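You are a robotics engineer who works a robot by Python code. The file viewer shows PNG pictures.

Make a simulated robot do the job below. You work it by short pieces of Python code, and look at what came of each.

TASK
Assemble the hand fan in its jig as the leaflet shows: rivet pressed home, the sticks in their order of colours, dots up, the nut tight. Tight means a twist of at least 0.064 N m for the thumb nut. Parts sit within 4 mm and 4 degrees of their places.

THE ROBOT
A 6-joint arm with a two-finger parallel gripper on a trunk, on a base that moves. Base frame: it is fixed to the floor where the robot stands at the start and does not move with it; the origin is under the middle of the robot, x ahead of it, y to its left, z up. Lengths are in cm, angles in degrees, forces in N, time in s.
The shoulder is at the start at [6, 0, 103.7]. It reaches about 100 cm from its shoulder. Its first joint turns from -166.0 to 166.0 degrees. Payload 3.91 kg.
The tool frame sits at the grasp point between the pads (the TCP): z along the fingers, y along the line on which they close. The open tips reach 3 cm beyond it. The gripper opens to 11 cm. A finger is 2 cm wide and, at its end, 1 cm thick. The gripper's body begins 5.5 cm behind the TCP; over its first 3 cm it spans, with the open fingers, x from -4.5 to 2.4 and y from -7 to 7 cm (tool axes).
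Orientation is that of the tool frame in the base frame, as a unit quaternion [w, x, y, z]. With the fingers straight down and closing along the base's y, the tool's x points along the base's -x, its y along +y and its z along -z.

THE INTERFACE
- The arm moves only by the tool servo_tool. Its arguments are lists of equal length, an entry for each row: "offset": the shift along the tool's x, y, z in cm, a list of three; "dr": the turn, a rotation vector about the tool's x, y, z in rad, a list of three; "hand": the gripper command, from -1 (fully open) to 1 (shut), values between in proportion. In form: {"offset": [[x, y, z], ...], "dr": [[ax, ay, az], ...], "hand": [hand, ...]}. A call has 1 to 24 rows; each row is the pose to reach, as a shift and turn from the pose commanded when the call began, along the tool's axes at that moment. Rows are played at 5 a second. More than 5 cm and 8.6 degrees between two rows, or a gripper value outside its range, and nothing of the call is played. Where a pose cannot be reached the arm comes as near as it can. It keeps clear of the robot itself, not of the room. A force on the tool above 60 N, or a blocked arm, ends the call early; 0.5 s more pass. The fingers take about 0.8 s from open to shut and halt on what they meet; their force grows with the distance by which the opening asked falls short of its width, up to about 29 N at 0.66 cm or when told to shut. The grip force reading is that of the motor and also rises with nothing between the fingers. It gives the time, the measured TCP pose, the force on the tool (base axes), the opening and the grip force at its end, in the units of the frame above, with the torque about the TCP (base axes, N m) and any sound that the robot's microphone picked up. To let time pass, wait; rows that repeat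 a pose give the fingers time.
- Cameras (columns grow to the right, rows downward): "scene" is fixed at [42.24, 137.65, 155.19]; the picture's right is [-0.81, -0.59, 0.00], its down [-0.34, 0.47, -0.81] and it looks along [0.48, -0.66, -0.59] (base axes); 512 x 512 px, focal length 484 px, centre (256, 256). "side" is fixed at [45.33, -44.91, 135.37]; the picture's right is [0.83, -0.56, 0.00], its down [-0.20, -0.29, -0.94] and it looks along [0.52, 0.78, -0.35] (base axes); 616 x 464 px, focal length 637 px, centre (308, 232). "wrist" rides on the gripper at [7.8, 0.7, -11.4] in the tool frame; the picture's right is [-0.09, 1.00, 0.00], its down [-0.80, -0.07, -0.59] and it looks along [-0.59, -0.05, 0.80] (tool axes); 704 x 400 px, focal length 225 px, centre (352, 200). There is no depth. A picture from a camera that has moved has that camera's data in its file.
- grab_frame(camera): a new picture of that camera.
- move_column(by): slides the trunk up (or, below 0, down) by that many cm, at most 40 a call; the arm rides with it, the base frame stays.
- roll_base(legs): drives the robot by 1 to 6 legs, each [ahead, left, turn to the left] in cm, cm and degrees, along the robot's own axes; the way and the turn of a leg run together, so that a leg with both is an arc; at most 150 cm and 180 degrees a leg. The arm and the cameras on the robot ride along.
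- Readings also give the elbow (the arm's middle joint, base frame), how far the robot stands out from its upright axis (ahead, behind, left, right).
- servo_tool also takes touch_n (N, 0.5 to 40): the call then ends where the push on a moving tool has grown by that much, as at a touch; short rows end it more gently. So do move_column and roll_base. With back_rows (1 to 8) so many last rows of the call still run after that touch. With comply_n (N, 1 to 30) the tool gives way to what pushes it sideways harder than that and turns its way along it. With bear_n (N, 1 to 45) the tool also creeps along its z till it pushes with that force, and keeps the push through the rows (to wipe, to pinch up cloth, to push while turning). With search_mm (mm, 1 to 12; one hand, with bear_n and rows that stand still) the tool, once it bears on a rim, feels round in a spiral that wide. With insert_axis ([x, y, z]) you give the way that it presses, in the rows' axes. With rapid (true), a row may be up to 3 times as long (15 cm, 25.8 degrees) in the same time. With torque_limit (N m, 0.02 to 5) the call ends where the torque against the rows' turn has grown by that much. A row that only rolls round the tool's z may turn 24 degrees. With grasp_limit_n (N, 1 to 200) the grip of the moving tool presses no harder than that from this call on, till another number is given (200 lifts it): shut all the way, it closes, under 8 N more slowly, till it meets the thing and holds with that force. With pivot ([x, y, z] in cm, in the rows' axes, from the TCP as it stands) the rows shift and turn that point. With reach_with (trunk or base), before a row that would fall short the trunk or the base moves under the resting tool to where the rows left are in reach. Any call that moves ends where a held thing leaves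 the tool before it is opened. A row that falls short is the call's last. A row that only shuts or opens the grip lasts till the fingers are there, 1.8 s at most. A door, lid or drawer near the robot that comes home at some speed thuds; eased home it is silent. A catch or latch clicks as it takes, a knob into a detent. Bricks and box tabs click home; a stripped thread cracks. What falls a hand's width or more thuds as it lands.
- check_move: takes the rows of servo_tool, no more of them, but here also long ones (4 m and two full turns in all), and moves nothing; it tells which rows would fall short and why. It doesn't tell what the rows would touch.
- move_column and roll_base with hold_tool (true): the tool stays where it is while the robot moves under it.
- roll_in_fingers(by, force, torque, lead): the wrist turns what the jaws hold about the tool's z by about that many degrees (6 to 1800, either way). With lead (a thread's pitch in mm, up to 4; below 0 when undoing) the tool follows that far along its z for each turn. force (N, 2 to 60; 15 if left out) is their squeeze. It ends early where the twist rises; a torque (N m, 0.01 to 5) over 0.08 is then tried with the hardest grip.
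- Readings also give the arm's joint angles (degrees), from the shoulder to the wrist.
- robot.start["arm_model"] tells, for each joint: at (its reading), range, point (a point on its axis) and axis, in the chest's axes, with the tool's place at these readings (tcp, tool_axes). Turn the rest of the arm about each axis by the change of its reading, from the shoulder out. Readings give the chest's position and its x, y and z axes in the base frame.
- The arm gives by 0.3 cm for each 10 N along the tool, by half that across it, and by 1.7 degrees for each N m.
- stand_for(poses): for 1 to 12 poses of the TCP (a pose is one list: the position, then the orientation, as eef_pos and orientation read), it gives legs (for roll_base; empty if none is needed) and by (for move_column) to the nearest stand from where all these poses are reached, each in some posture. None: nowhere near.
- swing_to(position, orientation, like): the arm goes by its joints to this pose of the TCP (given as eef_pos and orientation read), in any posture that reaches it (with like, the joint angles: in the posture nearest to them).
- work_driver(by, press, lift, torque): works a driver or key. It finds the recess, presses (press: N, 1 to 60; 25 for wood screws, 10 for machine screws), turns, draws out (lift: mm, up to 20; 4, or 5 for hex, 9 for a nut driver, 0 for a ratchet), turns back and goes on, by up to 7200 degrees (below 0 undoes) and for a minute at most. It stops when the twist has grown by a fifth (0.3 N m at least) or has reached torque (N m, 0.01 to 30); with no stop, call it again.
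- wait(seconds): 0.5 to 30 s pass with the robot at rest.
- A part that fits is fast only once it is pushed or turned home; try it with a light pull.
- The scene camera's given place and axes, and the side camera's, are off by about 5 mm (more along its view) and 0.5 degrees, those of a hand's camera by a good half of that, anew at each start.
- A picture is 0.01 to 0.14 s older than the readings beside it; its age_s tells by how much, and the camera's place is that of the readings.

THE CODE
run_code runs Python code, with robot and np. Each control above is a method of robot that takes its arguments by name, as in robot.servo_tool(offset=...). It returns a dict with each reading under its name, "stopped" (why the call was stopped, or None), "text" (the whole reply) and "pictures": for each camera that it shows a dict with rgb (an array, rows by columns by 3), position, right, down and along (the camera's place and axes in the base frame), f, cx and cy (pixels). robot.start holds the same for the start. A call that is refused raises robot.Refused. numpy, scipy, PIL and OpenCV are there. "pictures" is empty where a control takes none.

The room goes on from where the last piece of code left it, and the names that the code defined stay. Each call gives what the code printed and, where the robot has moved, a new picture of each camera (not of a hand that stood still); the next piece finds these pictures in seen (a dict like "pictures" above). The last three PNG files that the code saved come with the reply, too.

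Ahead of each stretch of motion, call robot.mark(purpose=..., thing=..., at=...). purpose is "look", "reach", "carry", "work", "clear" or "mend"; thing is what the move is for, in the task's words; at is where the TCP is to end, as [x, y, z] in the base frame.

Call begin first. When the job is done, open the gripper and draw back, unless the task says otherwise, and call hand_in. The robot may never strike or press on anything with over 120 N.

Request:
begin()

```text
The code runs in /workdir/runs/start0.
time_s: 0.0
eef_pos: [50.66, -3.86, 105.32]
orientation: [0.0, 0.0, 1.0, 0.0]
force: [0.4, 0.7, -0.2]
ft_torque: [-0.03, 0.02, -0.02]
opening: 10.99
grip_force: 0.0
joint angles: [-3.5, 24.7, 0.0, 89.1, 0.0, 66.1, 3.6]
elbow: [19.4, 0.74, 144.84]
trunk travel left (down, up): [-45.2, 8.8]
robot x, y, heading: [0.0, 0.07, -0.1]
stands out: [55.3, 28.0, 28.0, 28.0]
chest position: [0.07, 0.1, 103.71]
chest axes: [[1.0, 0.0, -0.0009], [0.0, 1.0, 0.0], [0.0009, 0.0, 1.0]]
at 0 s; pictures: scene, wrist, side
```

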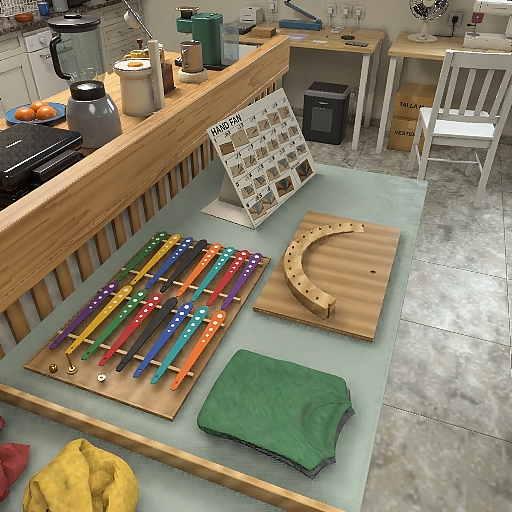

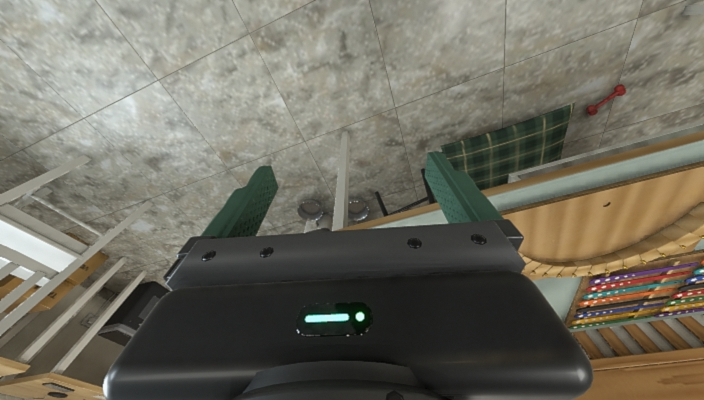

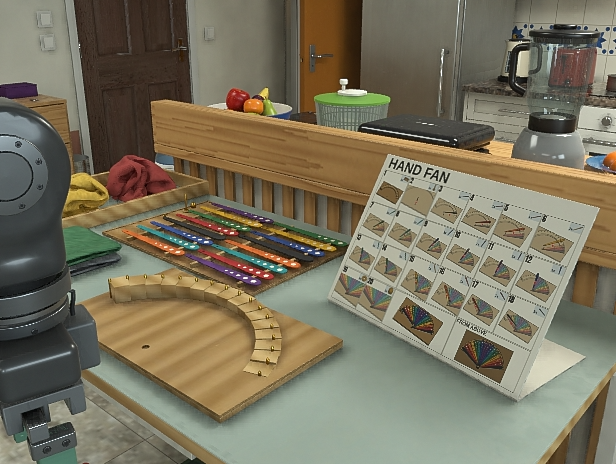

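```python
from PIL import Image
import cv2, json
print(robot.start.keys())
for k,v in robot.start.items():
    if k!='pictures': print(k, v)
for c,p in robot.start['pictures'].items():
    print(c, {k:(v if k!='rgb' else v.shape) for k,v in p.items()})
def crop(p, box, s, name):
    im = Image.fromarray(p['rgb'] if isinstance(p,dict) else p).crop(box)
    im = im.resize((int(im.width*s), int(im.height*s)), Image.LANCZOS)
    im.save(name)
P0=robot.start['pictures']
crop(P0['side'],(320,140,616,410),4,'a.png')
crop(P0['scene'],(10,210,290,430),4.5,'b.png')
crop(P0['scene'],(190,80,420,350),4,'c.png')
```

```text
dict_keys(['stopped', 'text', 'time_s', 'eef_pos', 'orientation', 'force', 'ft_torque', 'opening', 'grip_force', 'joint angles', 'elbow', 'trunk travel left (down, up)', 'robot x, y, heading', 'stands out', 'chest position', 'chest axes', 'pictures', 'arm_model'])
stopped None
text time_s: 0.0
eef_pos: [50.66, -3.86, 105.32]
orientation: [0.0, 0.0, 1.0, 0.0]
force: [0.4, 0.7, -0.2]
ft_torque: [-0.03, 0.02, -0.02]
opening: 10.99
grip_force: 0.0
joint angles: [-3.5, 24.7, 0.0, 89.1, 0.0, 66.1, 3.6]
elbow: [19.4, 0.74, 144.84]
trunk travel left (down, up): [-45.2, 8.8]
robot x, y, heading: [0.0, 0.07, -0.1]
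stands out: [55.3, 28.0, 28.0, 28.0]
chest position: [0.07, 0.1, 103.71]
chest axes: [[1.0, 0.0, -0.0009], [0.0, 1.0, 0.0], [0.0009, 0.0, 1.0]]
time_s 0.0
eef_pos [50.66, -3.86, 105.32]
orientation [0.0, 0.0, 1.0, 0.0]
force [0.4, 0.7, -0.2]
ft_torque [-0.03, 0.02, -0.02]
opening 10.99
grip_force 0.0
joint angles [-3.5, 24.7, 0.0, 89.1, 0.0, 66.1, 3.6]
elbow [19.4, 0.74, 144.84]
trunk travel left (down, up) [-45.2, 8.8]
robot x, y, heading [0.0, 0.07, -0.1]
stands out [55.3, 28.0, 28.0, 28.0]
chest position [0.07, 0.1, 103.71]
chest axes [[1.0, 0.0, -0.0009], [0.0, 1.0, 0.0], [0.0009, 0.0, 1.0]]
arm_model {'at': [-3.55, 24.7, 0.0, 89.15, -0.02, 66.14, 3.58], 'range': [[-164.0, 164.0], [-84.0, 118.0], [0.0, 0.0], [2.0, 152.0], [-164.0, 164.0], [-115.0, 115.0], [-172.0, 172.0]], 'point': [[5.92, 0.0, -17.98], [5.91, 0.0, 0.02], [11.28, 0.33, 11.74], [19.27, 0.83, 41.18], [27.78, 1.36, 31.96], [50.54, -3.76, 22.08], [50.55, -3.76, 15.08]], 'axis': [[0.0009, 0.0, -1.0], [-0.0619, 0.9981, 0.0], [0.0, 0.0, 0.0], [-0.0619, 0.9981, 0.0], [0.9132, 0.0566, -0.4036], [-0.062, 0.9981, -0.0004], [0.001, -0.0003, -1.0]], 'slides': [False, False, False, False, False, False, False], 'tcp': [50.56, -3.76, 1.58], 'tool_axes': [[-1.0, 0.0004, -0.001], [0.0004, 1.0, -0.0003], [0.001, -0.0003, -1.0]]}
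scene {'position': array([ 42.24, 137.65, 155.19]), 'right': array([-0.8098, -0.5867,  0.    ]), 'down': array([-0.3436,  0.4742, -0.8106]), 'along': array([ 0.4756, -0.6564, -0.5857]), 'f': 483.9, 'cx': 256.0, 'cy': 256.0, 'age_s': 0.1, 'rgb': (512, 512, 3)}
wrist {'position': array([ 42.97,  -2.92, 116.46]), 'right': array([ 0.0889,  0.9961, -0.001 ]), 'down': array([ 0.8007, -0.0709,  0.5948]), 'along': array([ 0.5924, -0.0537, -0.8038]), 'f': 225.3, 'cx': 352.0, 'cy': 200.0, 'age_s': 0.11, 'rgb': (400, 704, 3)}
side {'position': array([ 45.33, -44.91, 135.37]), 'right': array([ 0.8307, -0.5567,  0.    ]), 'down': array([-0.1955, -0.2917, -0.9363]), 'along': array([ 0.5212,  0.7778, -0.3512]), 'f': 637.4, 'cx': 308.0, 'cy': 232.0, 'age_s': 0.109, 'rgb': (464, 616, 3)}
at 0 s; pictures: a.png, b.png, c.png
```

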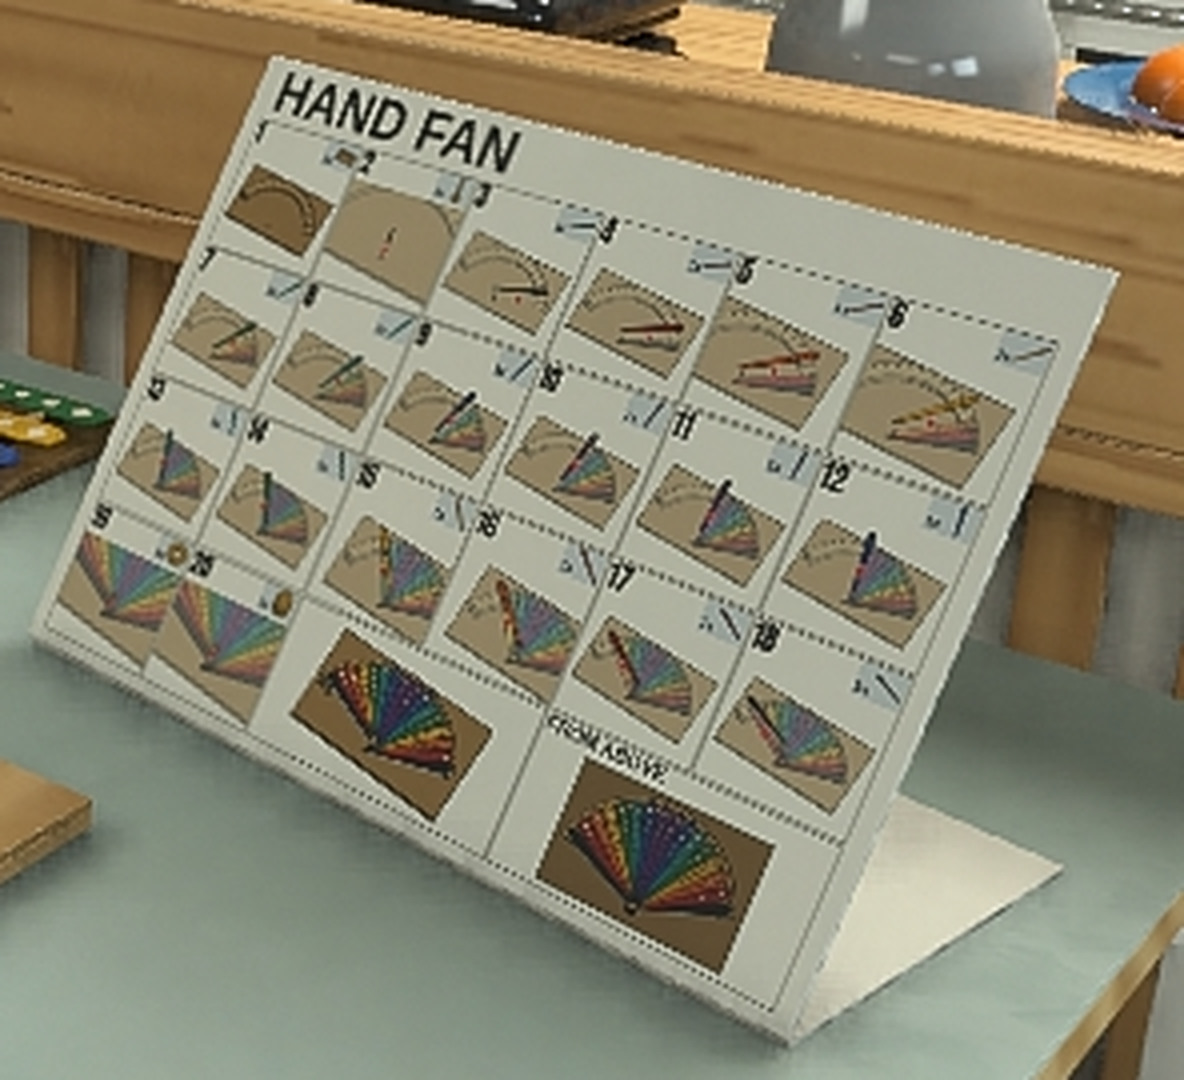

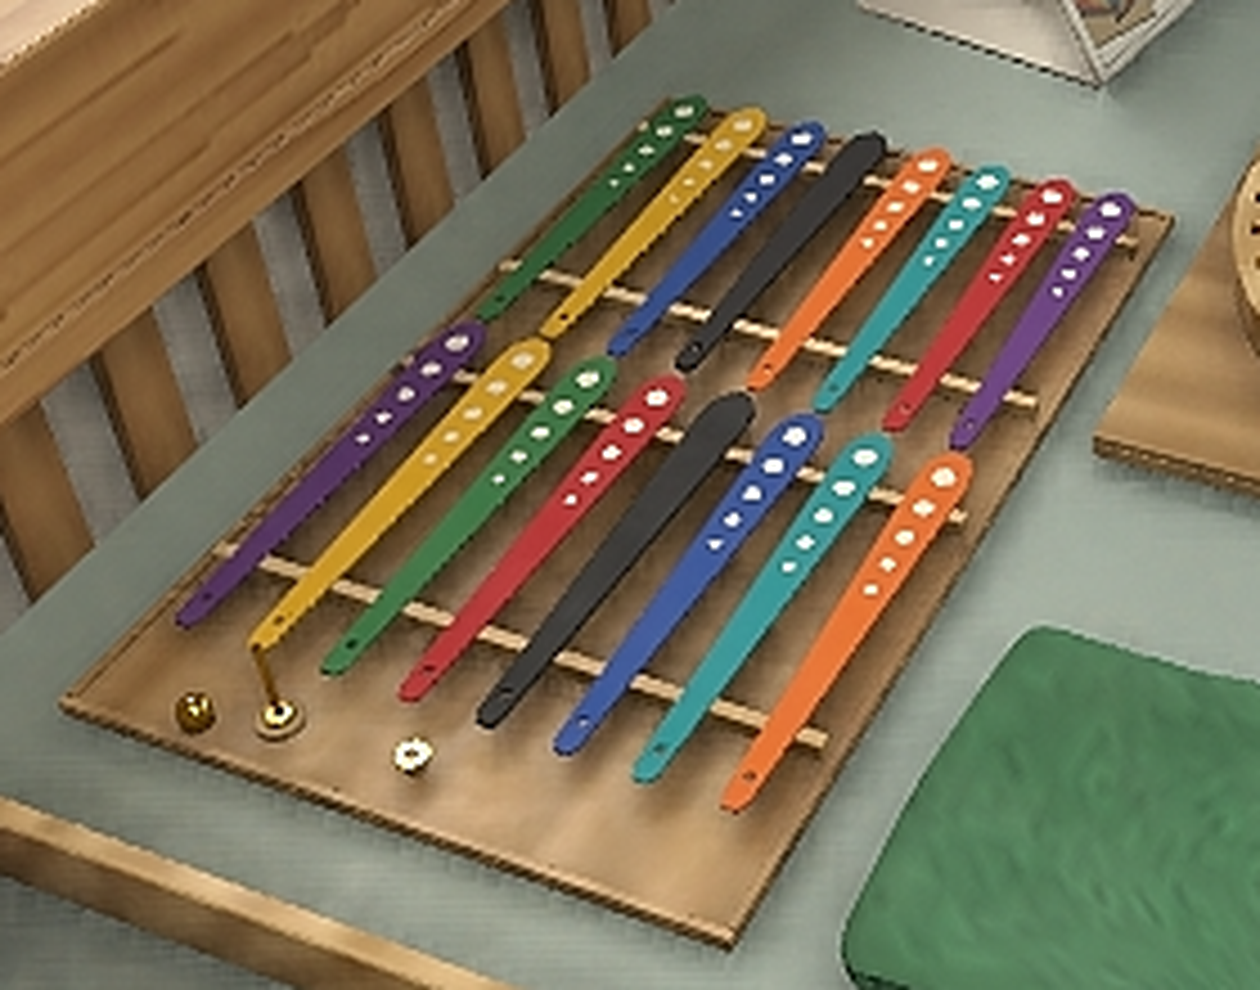

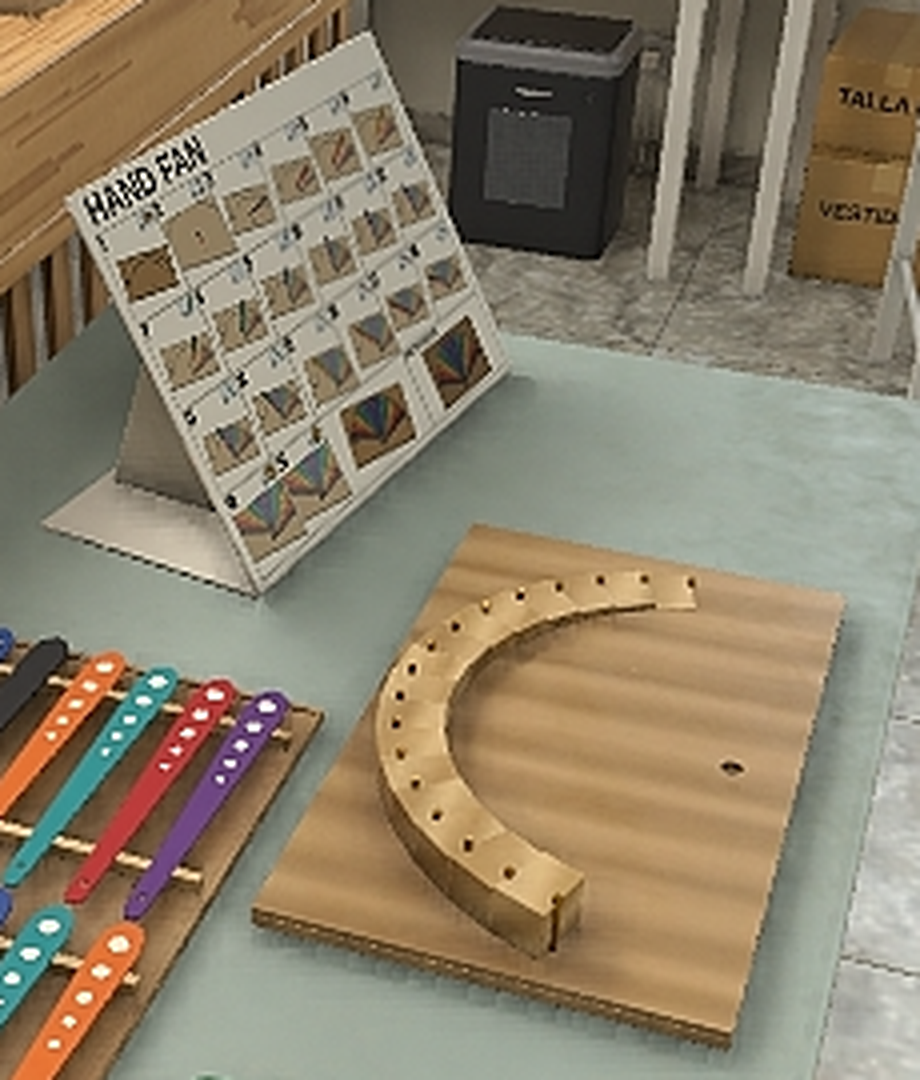

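```python
def avg(cam,n=8):
    fr=[robot.grab_frame(camera=cam) for i in range(n)]
    p=dict(fr[-1]['pictures'][cam])
    p['rgb']=np.mean([f['pictures'][cam]['rgb'].astype(float) for f in fr],0).round().astype(np.uint8)
    return p, fr[-1]
S0,r=avg('scene',12); D0,r=avg('side',12)
print(r['text'])
src=np.float32([[320+272/4,140+57/4],[320+1118/4,140+272/4],[320+792/4,140+1045/4],[320+30/4,140+635/4]])-0.5
dst=np.float32([[0,0],[1500,0],[1500,1100],[0,1100]])
H=cv2.getPerspectiveTransform(src,dst)
Image.fromarray(cv2.warpPerspective(D0['rgb'],H,(1500,1100),flags=cv2.INTER_CUBIC)).save('a.png')
crop(D0,(70,190,360,430),5,'b.png')
crop(S0,(30,330,130,400),12,'c.png')
```

```text
taken
at 0 s; pictures: a.png, b.png, c.png
```

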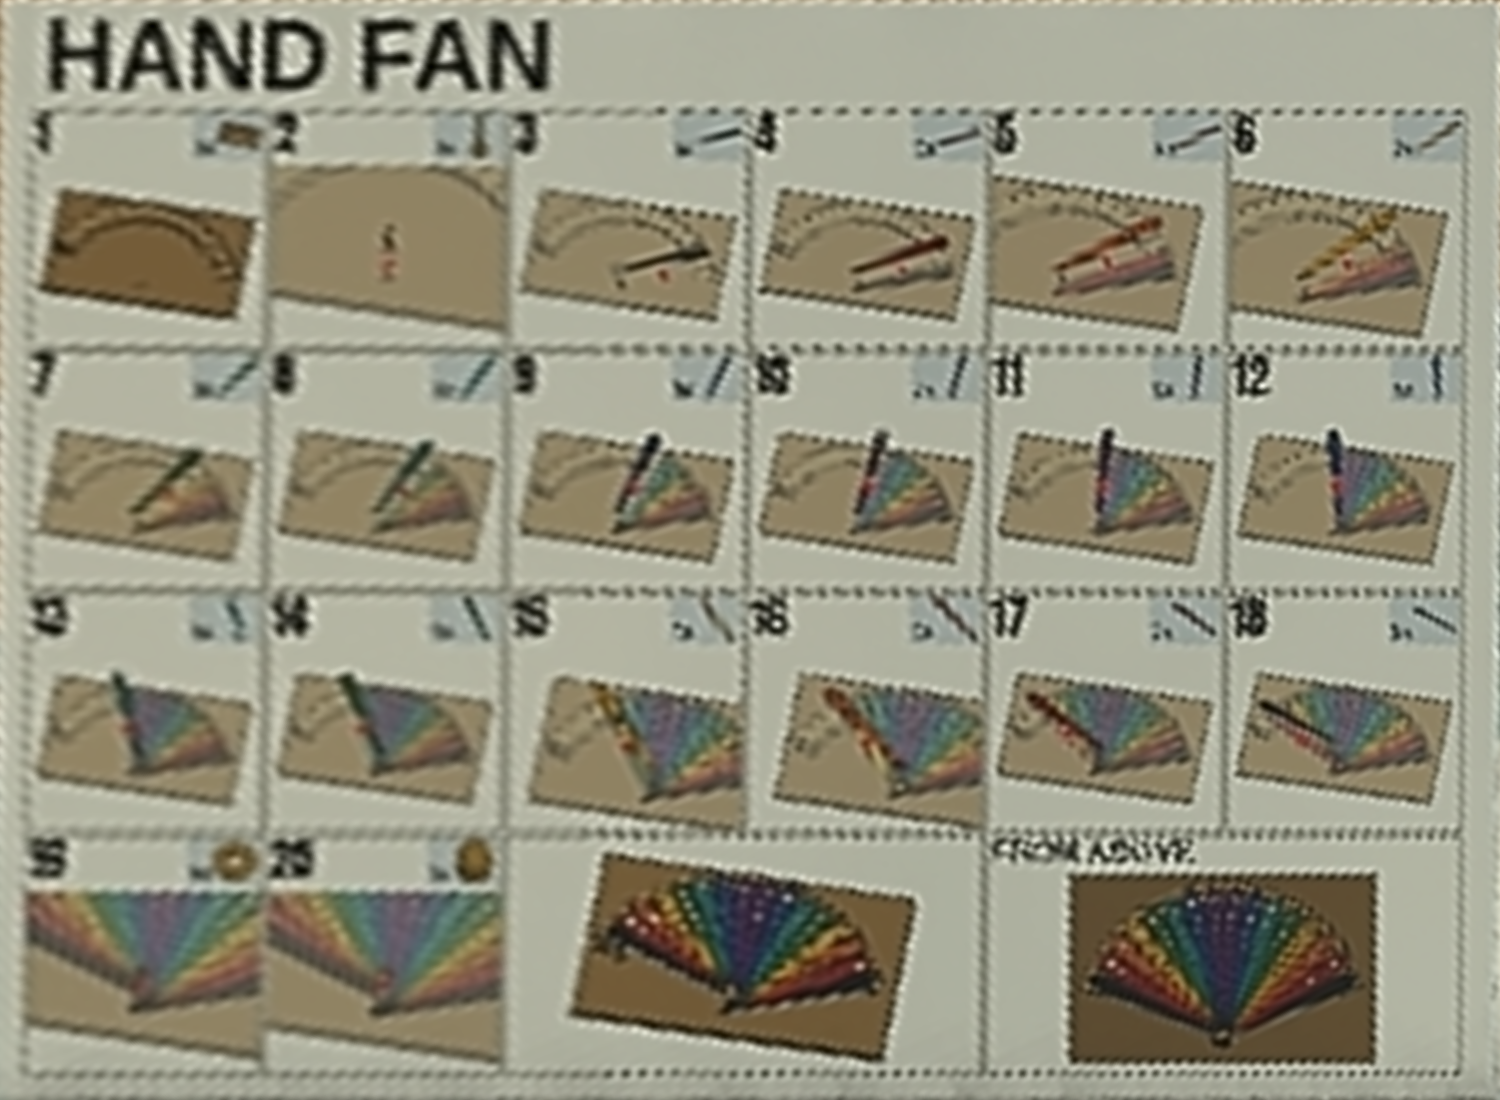

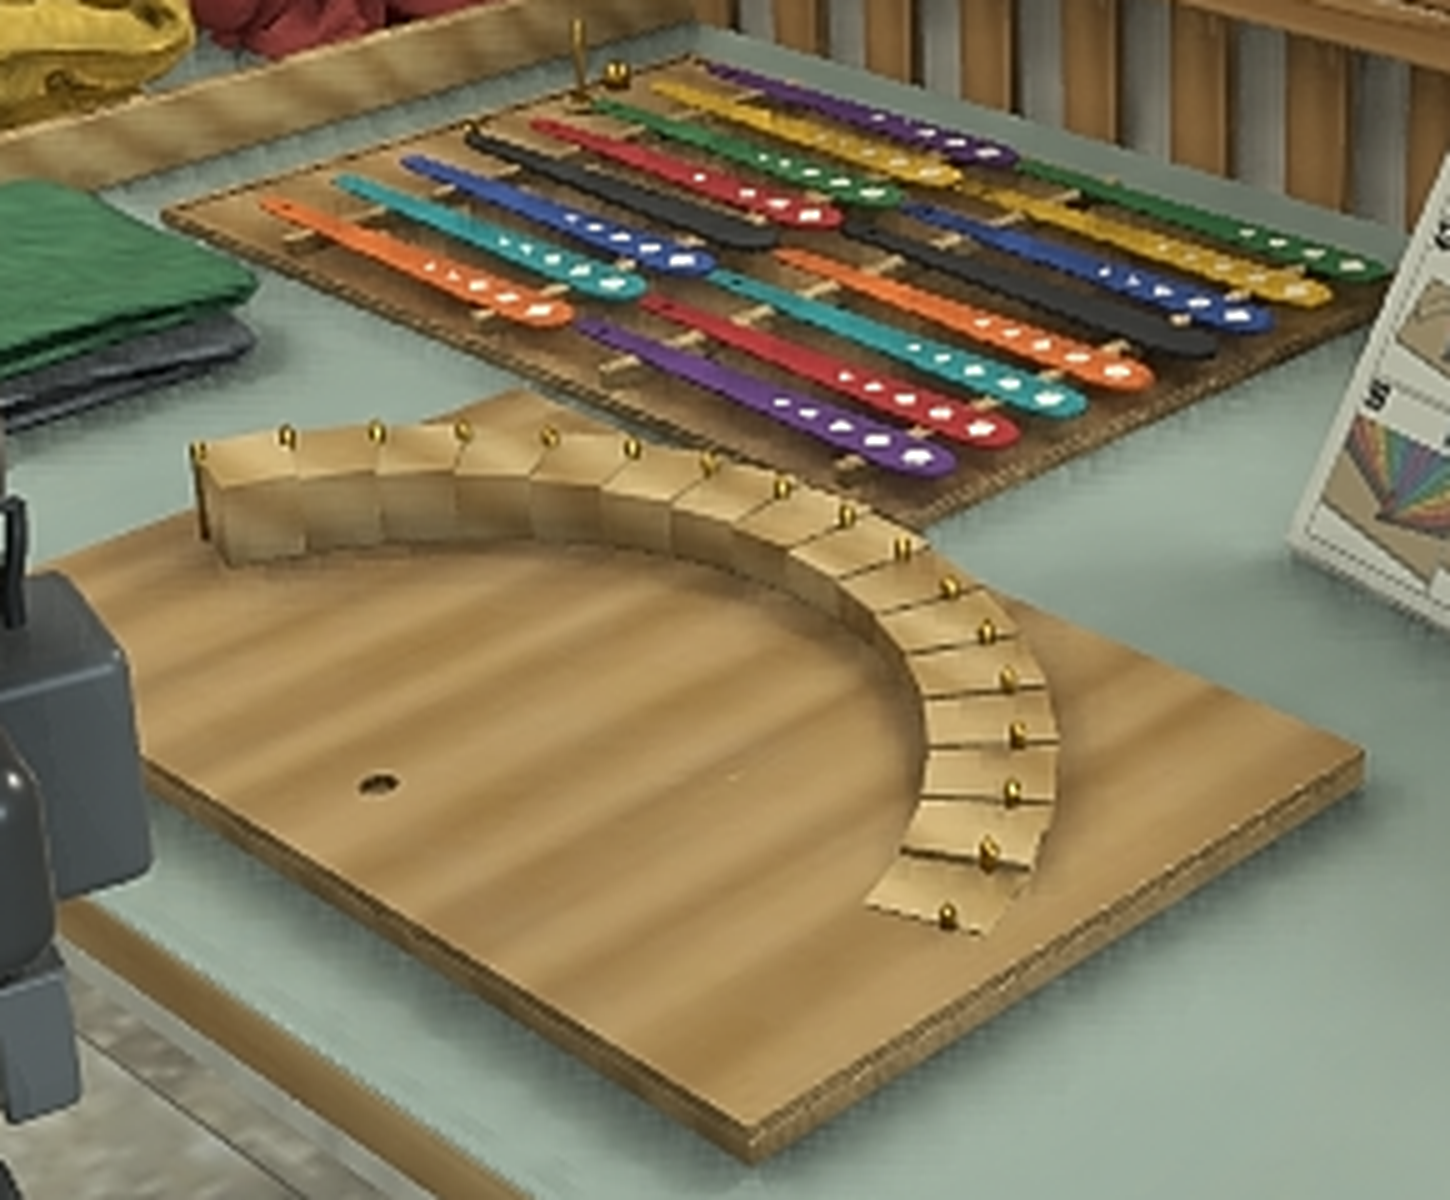

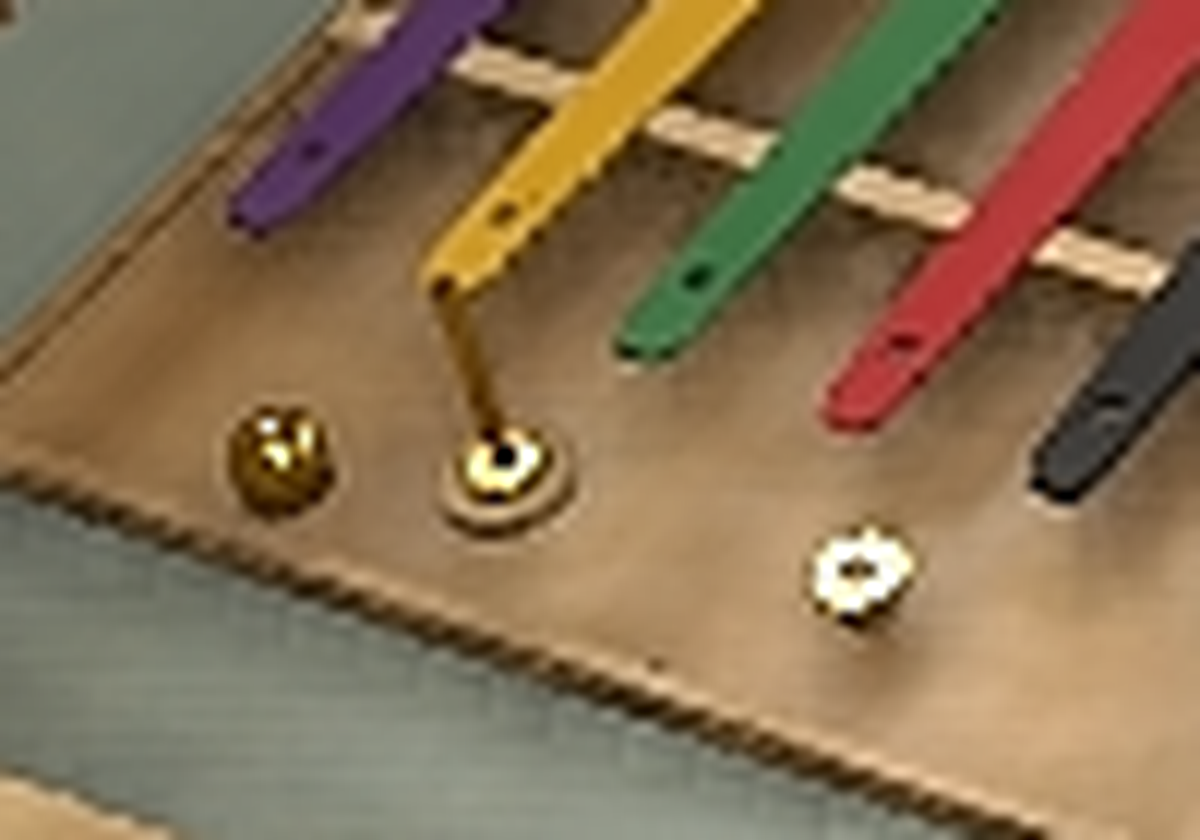

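```python
np.set_printoptions(precision=3,suppress=True,linewidth=160)
def ray(p,uv):
    d=p['along']+p['right']*(uv[0]-p['cx'])/p['f']+p['down']*(uv[1]-p['cy'])/p['f']
    return np.array(p['position'],float), d/np.linalg.norm(d)
def proj(p,X):
    d=np.asarray(X,float)-p['position']; z=d@p['along']
    return np.stack([p['cx']+p['f']*(d@p['right'])/z, p['cy']+p['f']*(d@p['down'])/z],-1)
def tri(obs):
    A=np.zeros((3,3));b=np.zeros(3)
    for p,uv in obs:
        o,d=ray(p,uv);M=np.eye(3)-np.outer(d,d);A+=M;b+=M@o
    X=np.linalg.solve(A,b)
    return X,[np.round(proj(p,X)-uv,1) for p,uv in obs]
def onz(p,uv,z):
    o,d=ray(p,uv);return o+d*(z-o[2])/d[2]
pts={'hole':((373,272),(145.6,346.8)),'c_near':((401.25,229.25),(220,415.6)),'c2':((308,211),(342.6,340)),'c3':((253.75,307.5),(175,268)),
'rivtop':((66.9,353.9),(185.6,194)),'rivbase':((72.1,368.3),(186.2,210)),'nut':((53.4,368.3),(193.4,204.6)),
'pin0':((190+691/4,80+581/4),(70+948/5,190+912/5)),'pin16':((190+556/4,80+898/4),(70+199/5,190+450/5)),
'purpdot':((10+1111/4.5,210+209/4.5),(70+916/5,190+457/5)),'greendot':((10+685/4.5,210+111/4.5),(70+1355/5,190+266/5)),
'ordot':((10+944/4.5,210+476/4.5),(70+537/5,190+311/5)),'purp2dot':((10+457/4.5,210+342/4.5),(70+990/5,190+153/5)),
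'leafTL':((190+68/4,80+200/4),(320+272/4,140+57/4)),'leafTR':((190+370/4,80+33/4),(320+1118/4,140+272/4)),'leafBL':((190+258/4,80+595/4),(320+30/4,140+635/4)),'leafBR':((190+512/4,80+370/4),(320+792/4,140+1045/4)),
}
for k,(a,b) in pts.items():
    print(k,*tri([(S0,np.array(a)),(D0,np.array(b))]))
```

```text
hole [73.911 44.359 82.006] [array([1.1, 1.1]), array([ 1.9, -1.4])]
c_near [75.899 21.622 81.928] [array([1., 1.]), array([ 2.1, -1.8])]
c2 [101.91   28.659  81.975] [array([0.9, 1.5]), array([ 1.9, -2.4])]
c3 [90.351 71.851 81.737] [array([0.7, 0.9]), array([ 0.8, -0.8])]
rivtop [108.544 107.157  85.841] [array([1.1, 1.7]), array([ 0.9, -1.1])]
rivbase [108.479 107.056  81.539] [array([1.6, 2.3]), array([ 1.3, -1.5])]
nut [111.437 109.249  81.788] [array([1.1, 1.6]), array([ 0.9, -1. ])]
pin0 [85.153 27.01  82.53 ] [array([0.9, 1.1]), array([ 1.8, -1.8])]
pin16 [75.078 65.096 85.608] [array([1.3, 1.4]), array([ 1.8, -1.3])]
purpdot [100.518  56.34   82.26 ] [array([1.1, 1.7]), array([ 1.6, -1.9])]
greendot [127.315  63.373  82.253] [array([0.9, 1.8]), array([ 1.2, -1.9])]
ordot [94.148 78.986 82.209] [array([1.4, 1.9]), array([ 1.7, -1.6])]
purp2dot [121.372  86.091  82.185] [array([1.1, 1.9]), array([ 1.2, -1.7])]
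leafTL [124.678  45.676 106.913] [array([0.6, 1.8]), array([ 1. , -2.3])]
leafTR [128.45    3.824 106.945] [array([0.3, 1.5]), array([ 1.4, -2.9])]
leafBL [110.028  44.341  80.82 ] [array([1. , 1.6]), array([ 1.7, -2.2])]
leafBR [113.662   2.415  80.738] [array([0.6, 1.1]), array([ 1.6, -2.3])]
at 0 s; pictures: none, as the robot has not moved
```

```python
def topview(p,z,xr,yr,s,name=None,grid=10,interp=cv2.INTER_CUBIC):
    # picture up = +x, picture left = +y
    h=int((xr[1]-xr[0])*s);w=int((yr[1]-yr[0])*s)
    X=xr[1]-(np.arange(h)+.5)/s;Y=yr[1]-(np.arange(w)+.5)/s
    XX,YY=np.meshgrid(X,Y,indexing='ij')
    uv=proj(p,np.stack([XX,YY,np.full_like(XX,z)],-1)).astype(np.float32)-0.5
    im=cv2.remap(p['rgb'],uv[...,0],uv[...,1],interp)
    if grid:
        for x in np.arange(np.ceil(xr[0]/grid)*grid,xr[1],grid):
            r=int((xr[1]-x)*s);cv2.line(im,(0,r),(w,r),(255,255,255),1);cv2.putText(im,'%g'%x,(2,r-2),0,0.5,(255,255,0),1)
        for y in np.arange(np.ceil(yr[0]/grid)*grid,yr[1],grid):
            c=int((yr[1]-y)*s);cv2.line(im,(c,0),(c,h),(255,255,255),1);cv2.putText(im,'%g'%y,(c+2,14),0,0.5,(255,255,0),1)
    if name: Image.fromarray(im).save(name)
    return im
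topview(S0,82,(30,150),(-20,140),9,'a.png');
topview(D0,82,(30,150),(-20,140),9,'b.png');
Image.fromarray(P0['wrist']['rgb']).resize((1408,800),Image.LANCZOS).save('c.png')
```

```text
at 0 s; pictures: a.png, b.png, c.png
```

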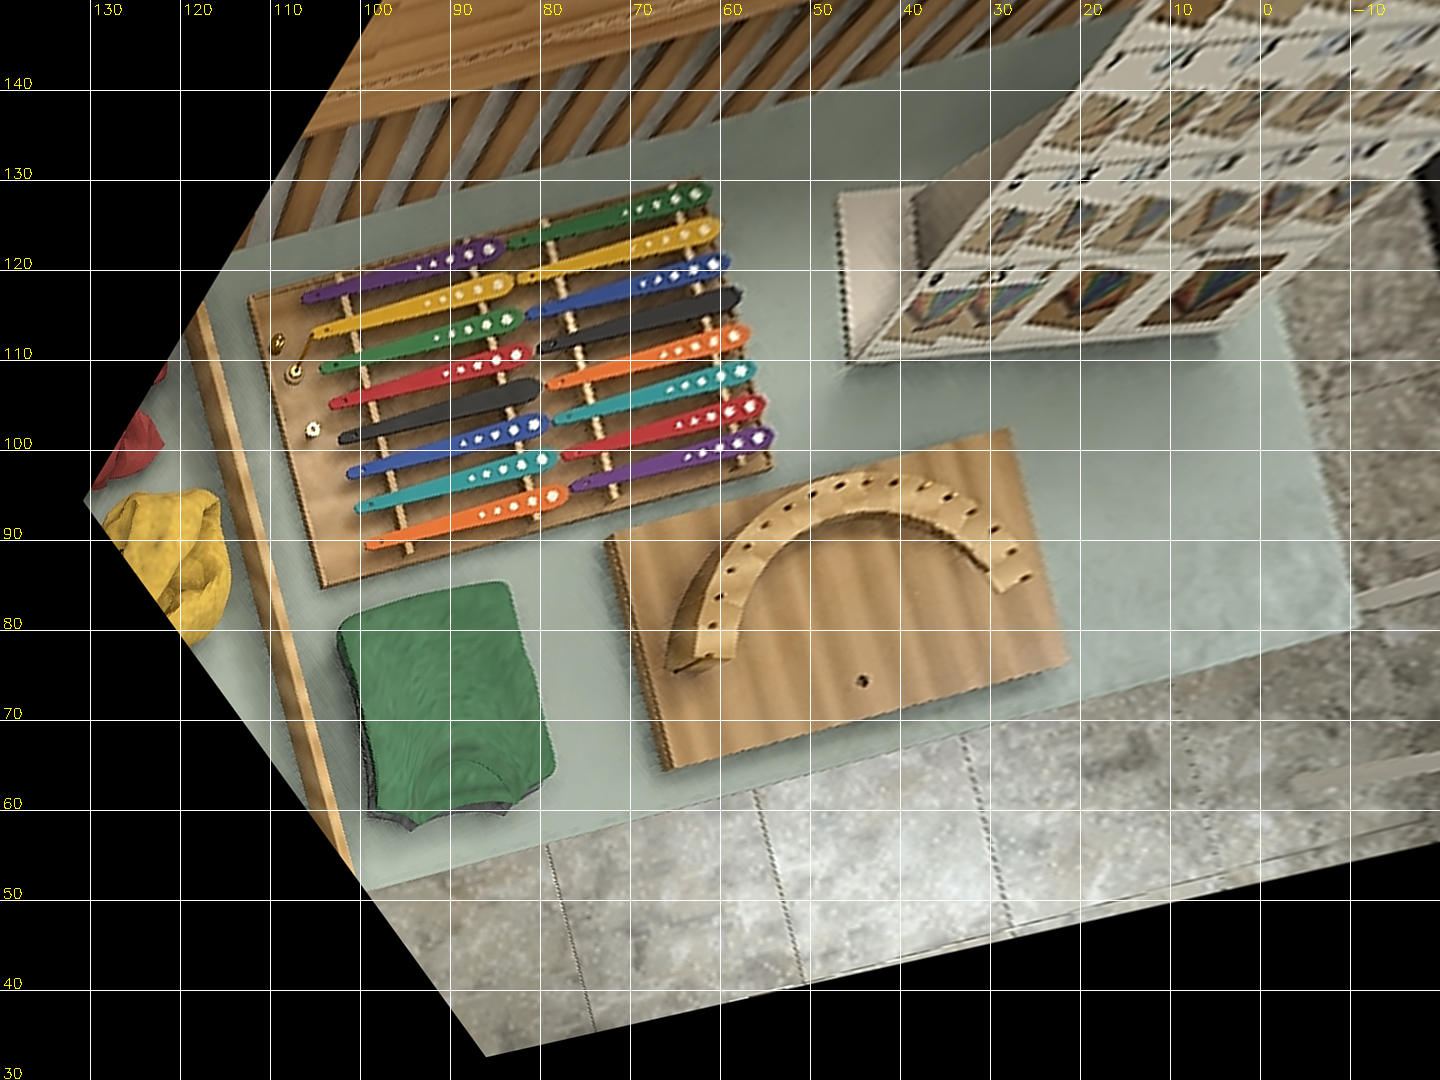

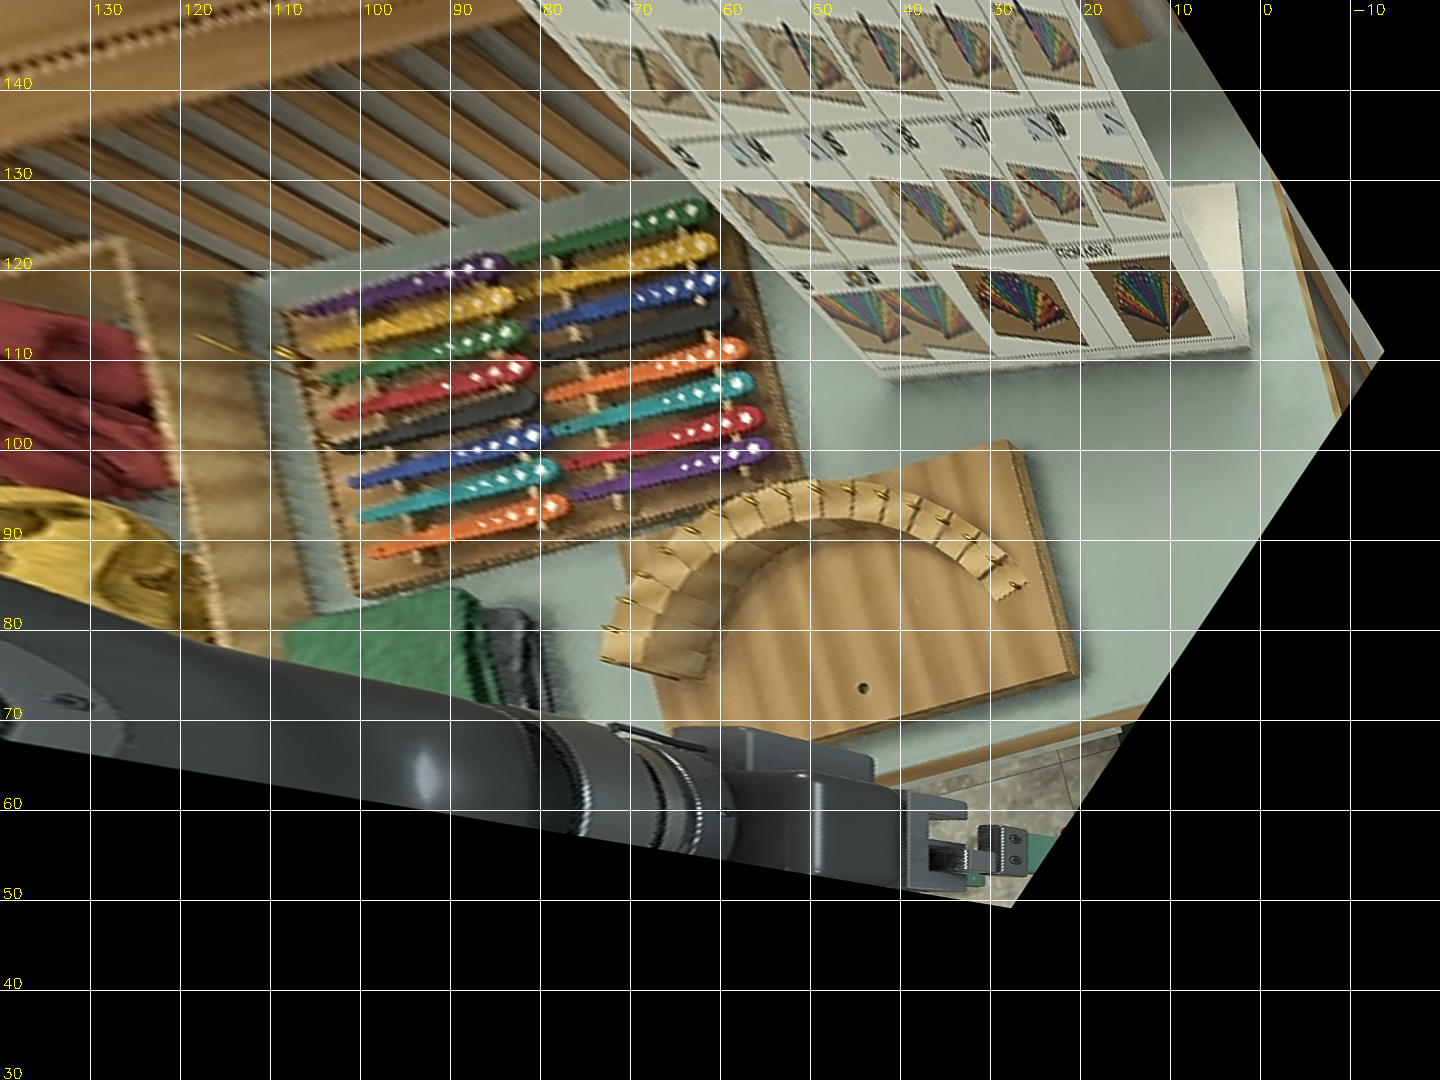

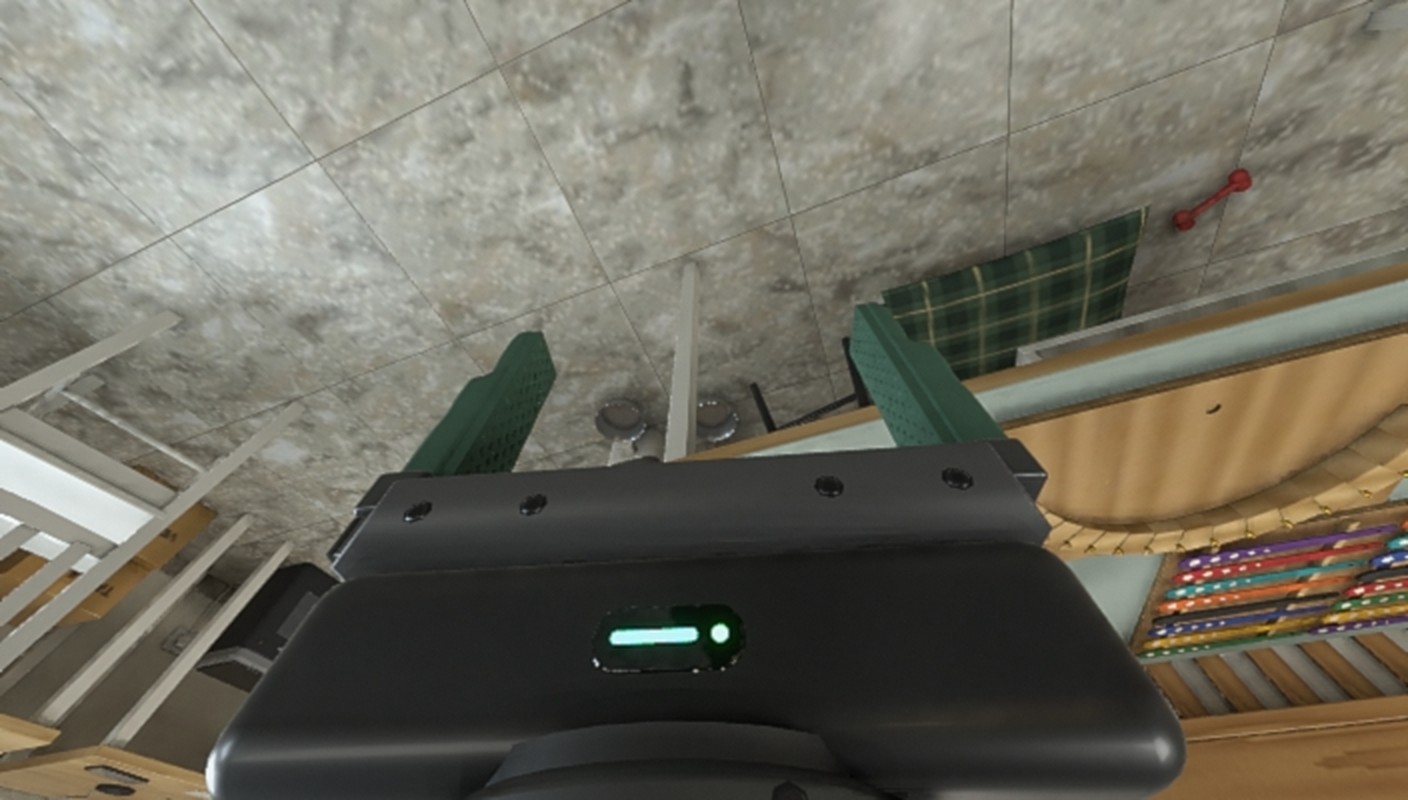

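```python
from scipy.spatial.transform import Rotation as Rot
TH=np.radians(15); U=np.array([np.cos(TH),np.sin(TH),0]); V=np.array([-np.sin(TH),np.cos(TH),0])
def uv_(P): return np.array([P@U,P@V,P[2]])
def xy_(u,v,z=0): return u*U+v*V+np.array([0,0,z])
W0=P0['wrist']
for k,q in {'leg':(345,132),'mat1':(573,104),'mat2':(442,146),'mat3':(562,160),'db1':(591,110),'db2':(620,90),'thing':(690,10),'cone':(310,210),'blk':(378,192),'blk2':(424,170)}.items():
    P=onz(W0,q,0); print(k,P,uv_(P))
for q in [(704,140),(500,192),(350,230)]:
    P=onz(W0,q,80.7); print('edge',P,uv_(P))
def Rdown(yaw):
    a=np.radians(yaw)
    return np.array([[-np.cos(a),-np.sin(a),0],[-np.sin(a),np.cos(a),0],[0,0,-1.]]).T
def quat(R):
    q=Rot.from_matrix(R).as_quat(); return [float(q[3]),float(q[0]),float(q[1]),float(q[2])]
def Rq(q): return Rot.from_quat([q[1],q[2],q[3],q[0]]).as_matrix()
def pose(P,yaw): return [float(x) for x in P]+quat(Rdown(yaw))
print(Rdown(0),quat(Rdown(0)))
hole=np.array([73.9,44.36,82])
ps=[pose(xy_(139.5,40,85),-75),pose(xy_(139.5,65,85),-75),pose(xy_(136,76.7,85),-75),pose(xy_(111.7,40,85),-75)]
for a in (-52.5,15,82.5):
    ps.append(pose(hole+7*np.array([np.cos(np.radians(a)),np.sin(np.radians(a)),0])+[0,0,3],a))
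ps.append(pose(hole+[0,0,6],15))
r=robot.stand_for(poses=ps);print(r)
r=robot.stand_for(poses=ps[:4]);print(r)
im=topview(W0,0,(0,130),(-60,160),6,'a.png')
crop(W0,(420,0,704,250),5,'b.png')
crop(D0,(0,300,260,464),5,'c.png')
```

```text
leg [ 84.183 -10.411   0.   ] [ 78.62  -31.845   0.   ]
mat1 [ 80.215 102.026   0.   ] [103.888  77.788   0.   ]
mat2 [96.602 41.511  0.   ] [104.054  15.094   0.   ]
mat3 [111.171 110.599  -0.   ] [136.008  78.057  -0.   ]
db1 [ 83.953 112.292   0.   ] [110.156  86.737   0.   ]
db2 [ 75.633 121.026   0.   ] [104.379  97.327   0.   ]
thing [ 47.472 130.788   0.   ] [ 79.705 114.045   0.   ]
cone [134.579 -39.263   0.   ] [119.831 -72.756   0.   ]
blk [124.027   6.081   0.   ] [121.374 -26.226   0.   ]
blk2 [110.763  33.214   0.   ] [115.585   3.415   0.   ]
edge [62.192 53.533 80.7  ] [73.928 35.612 80.7  ]
edge [69.928 23.206 80.7  ] [73.551  4.316 80.7  ]
edge [77.429 -6.473 80.7  ] [ 73.115 -26.292  80.7  ]
[[-1. -0.  0.]
 [-0.  1.  0.]
 [ 0.  0. -1.]] [0.0, -0.0, 1.0, 0.0]
{'stopped': None, 'text': 'legs: [[60.0, 82.5, 0.0]]\nby: -30.0', 'legs': [[60.0, 82.5, 0.0]], 'by': -30.0, 'pictures': {}}
{'stopped': None, 'text': 'legs: [[60.0, 82.5, 0.0]]\nby: -30.0', 'legs': [[60.0, 82.5, 0.0]], 'by': -30.0, 'pictures': {}}
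at 0 s; pictures: scene, wrist, side, a.png, b.png, c.png
```

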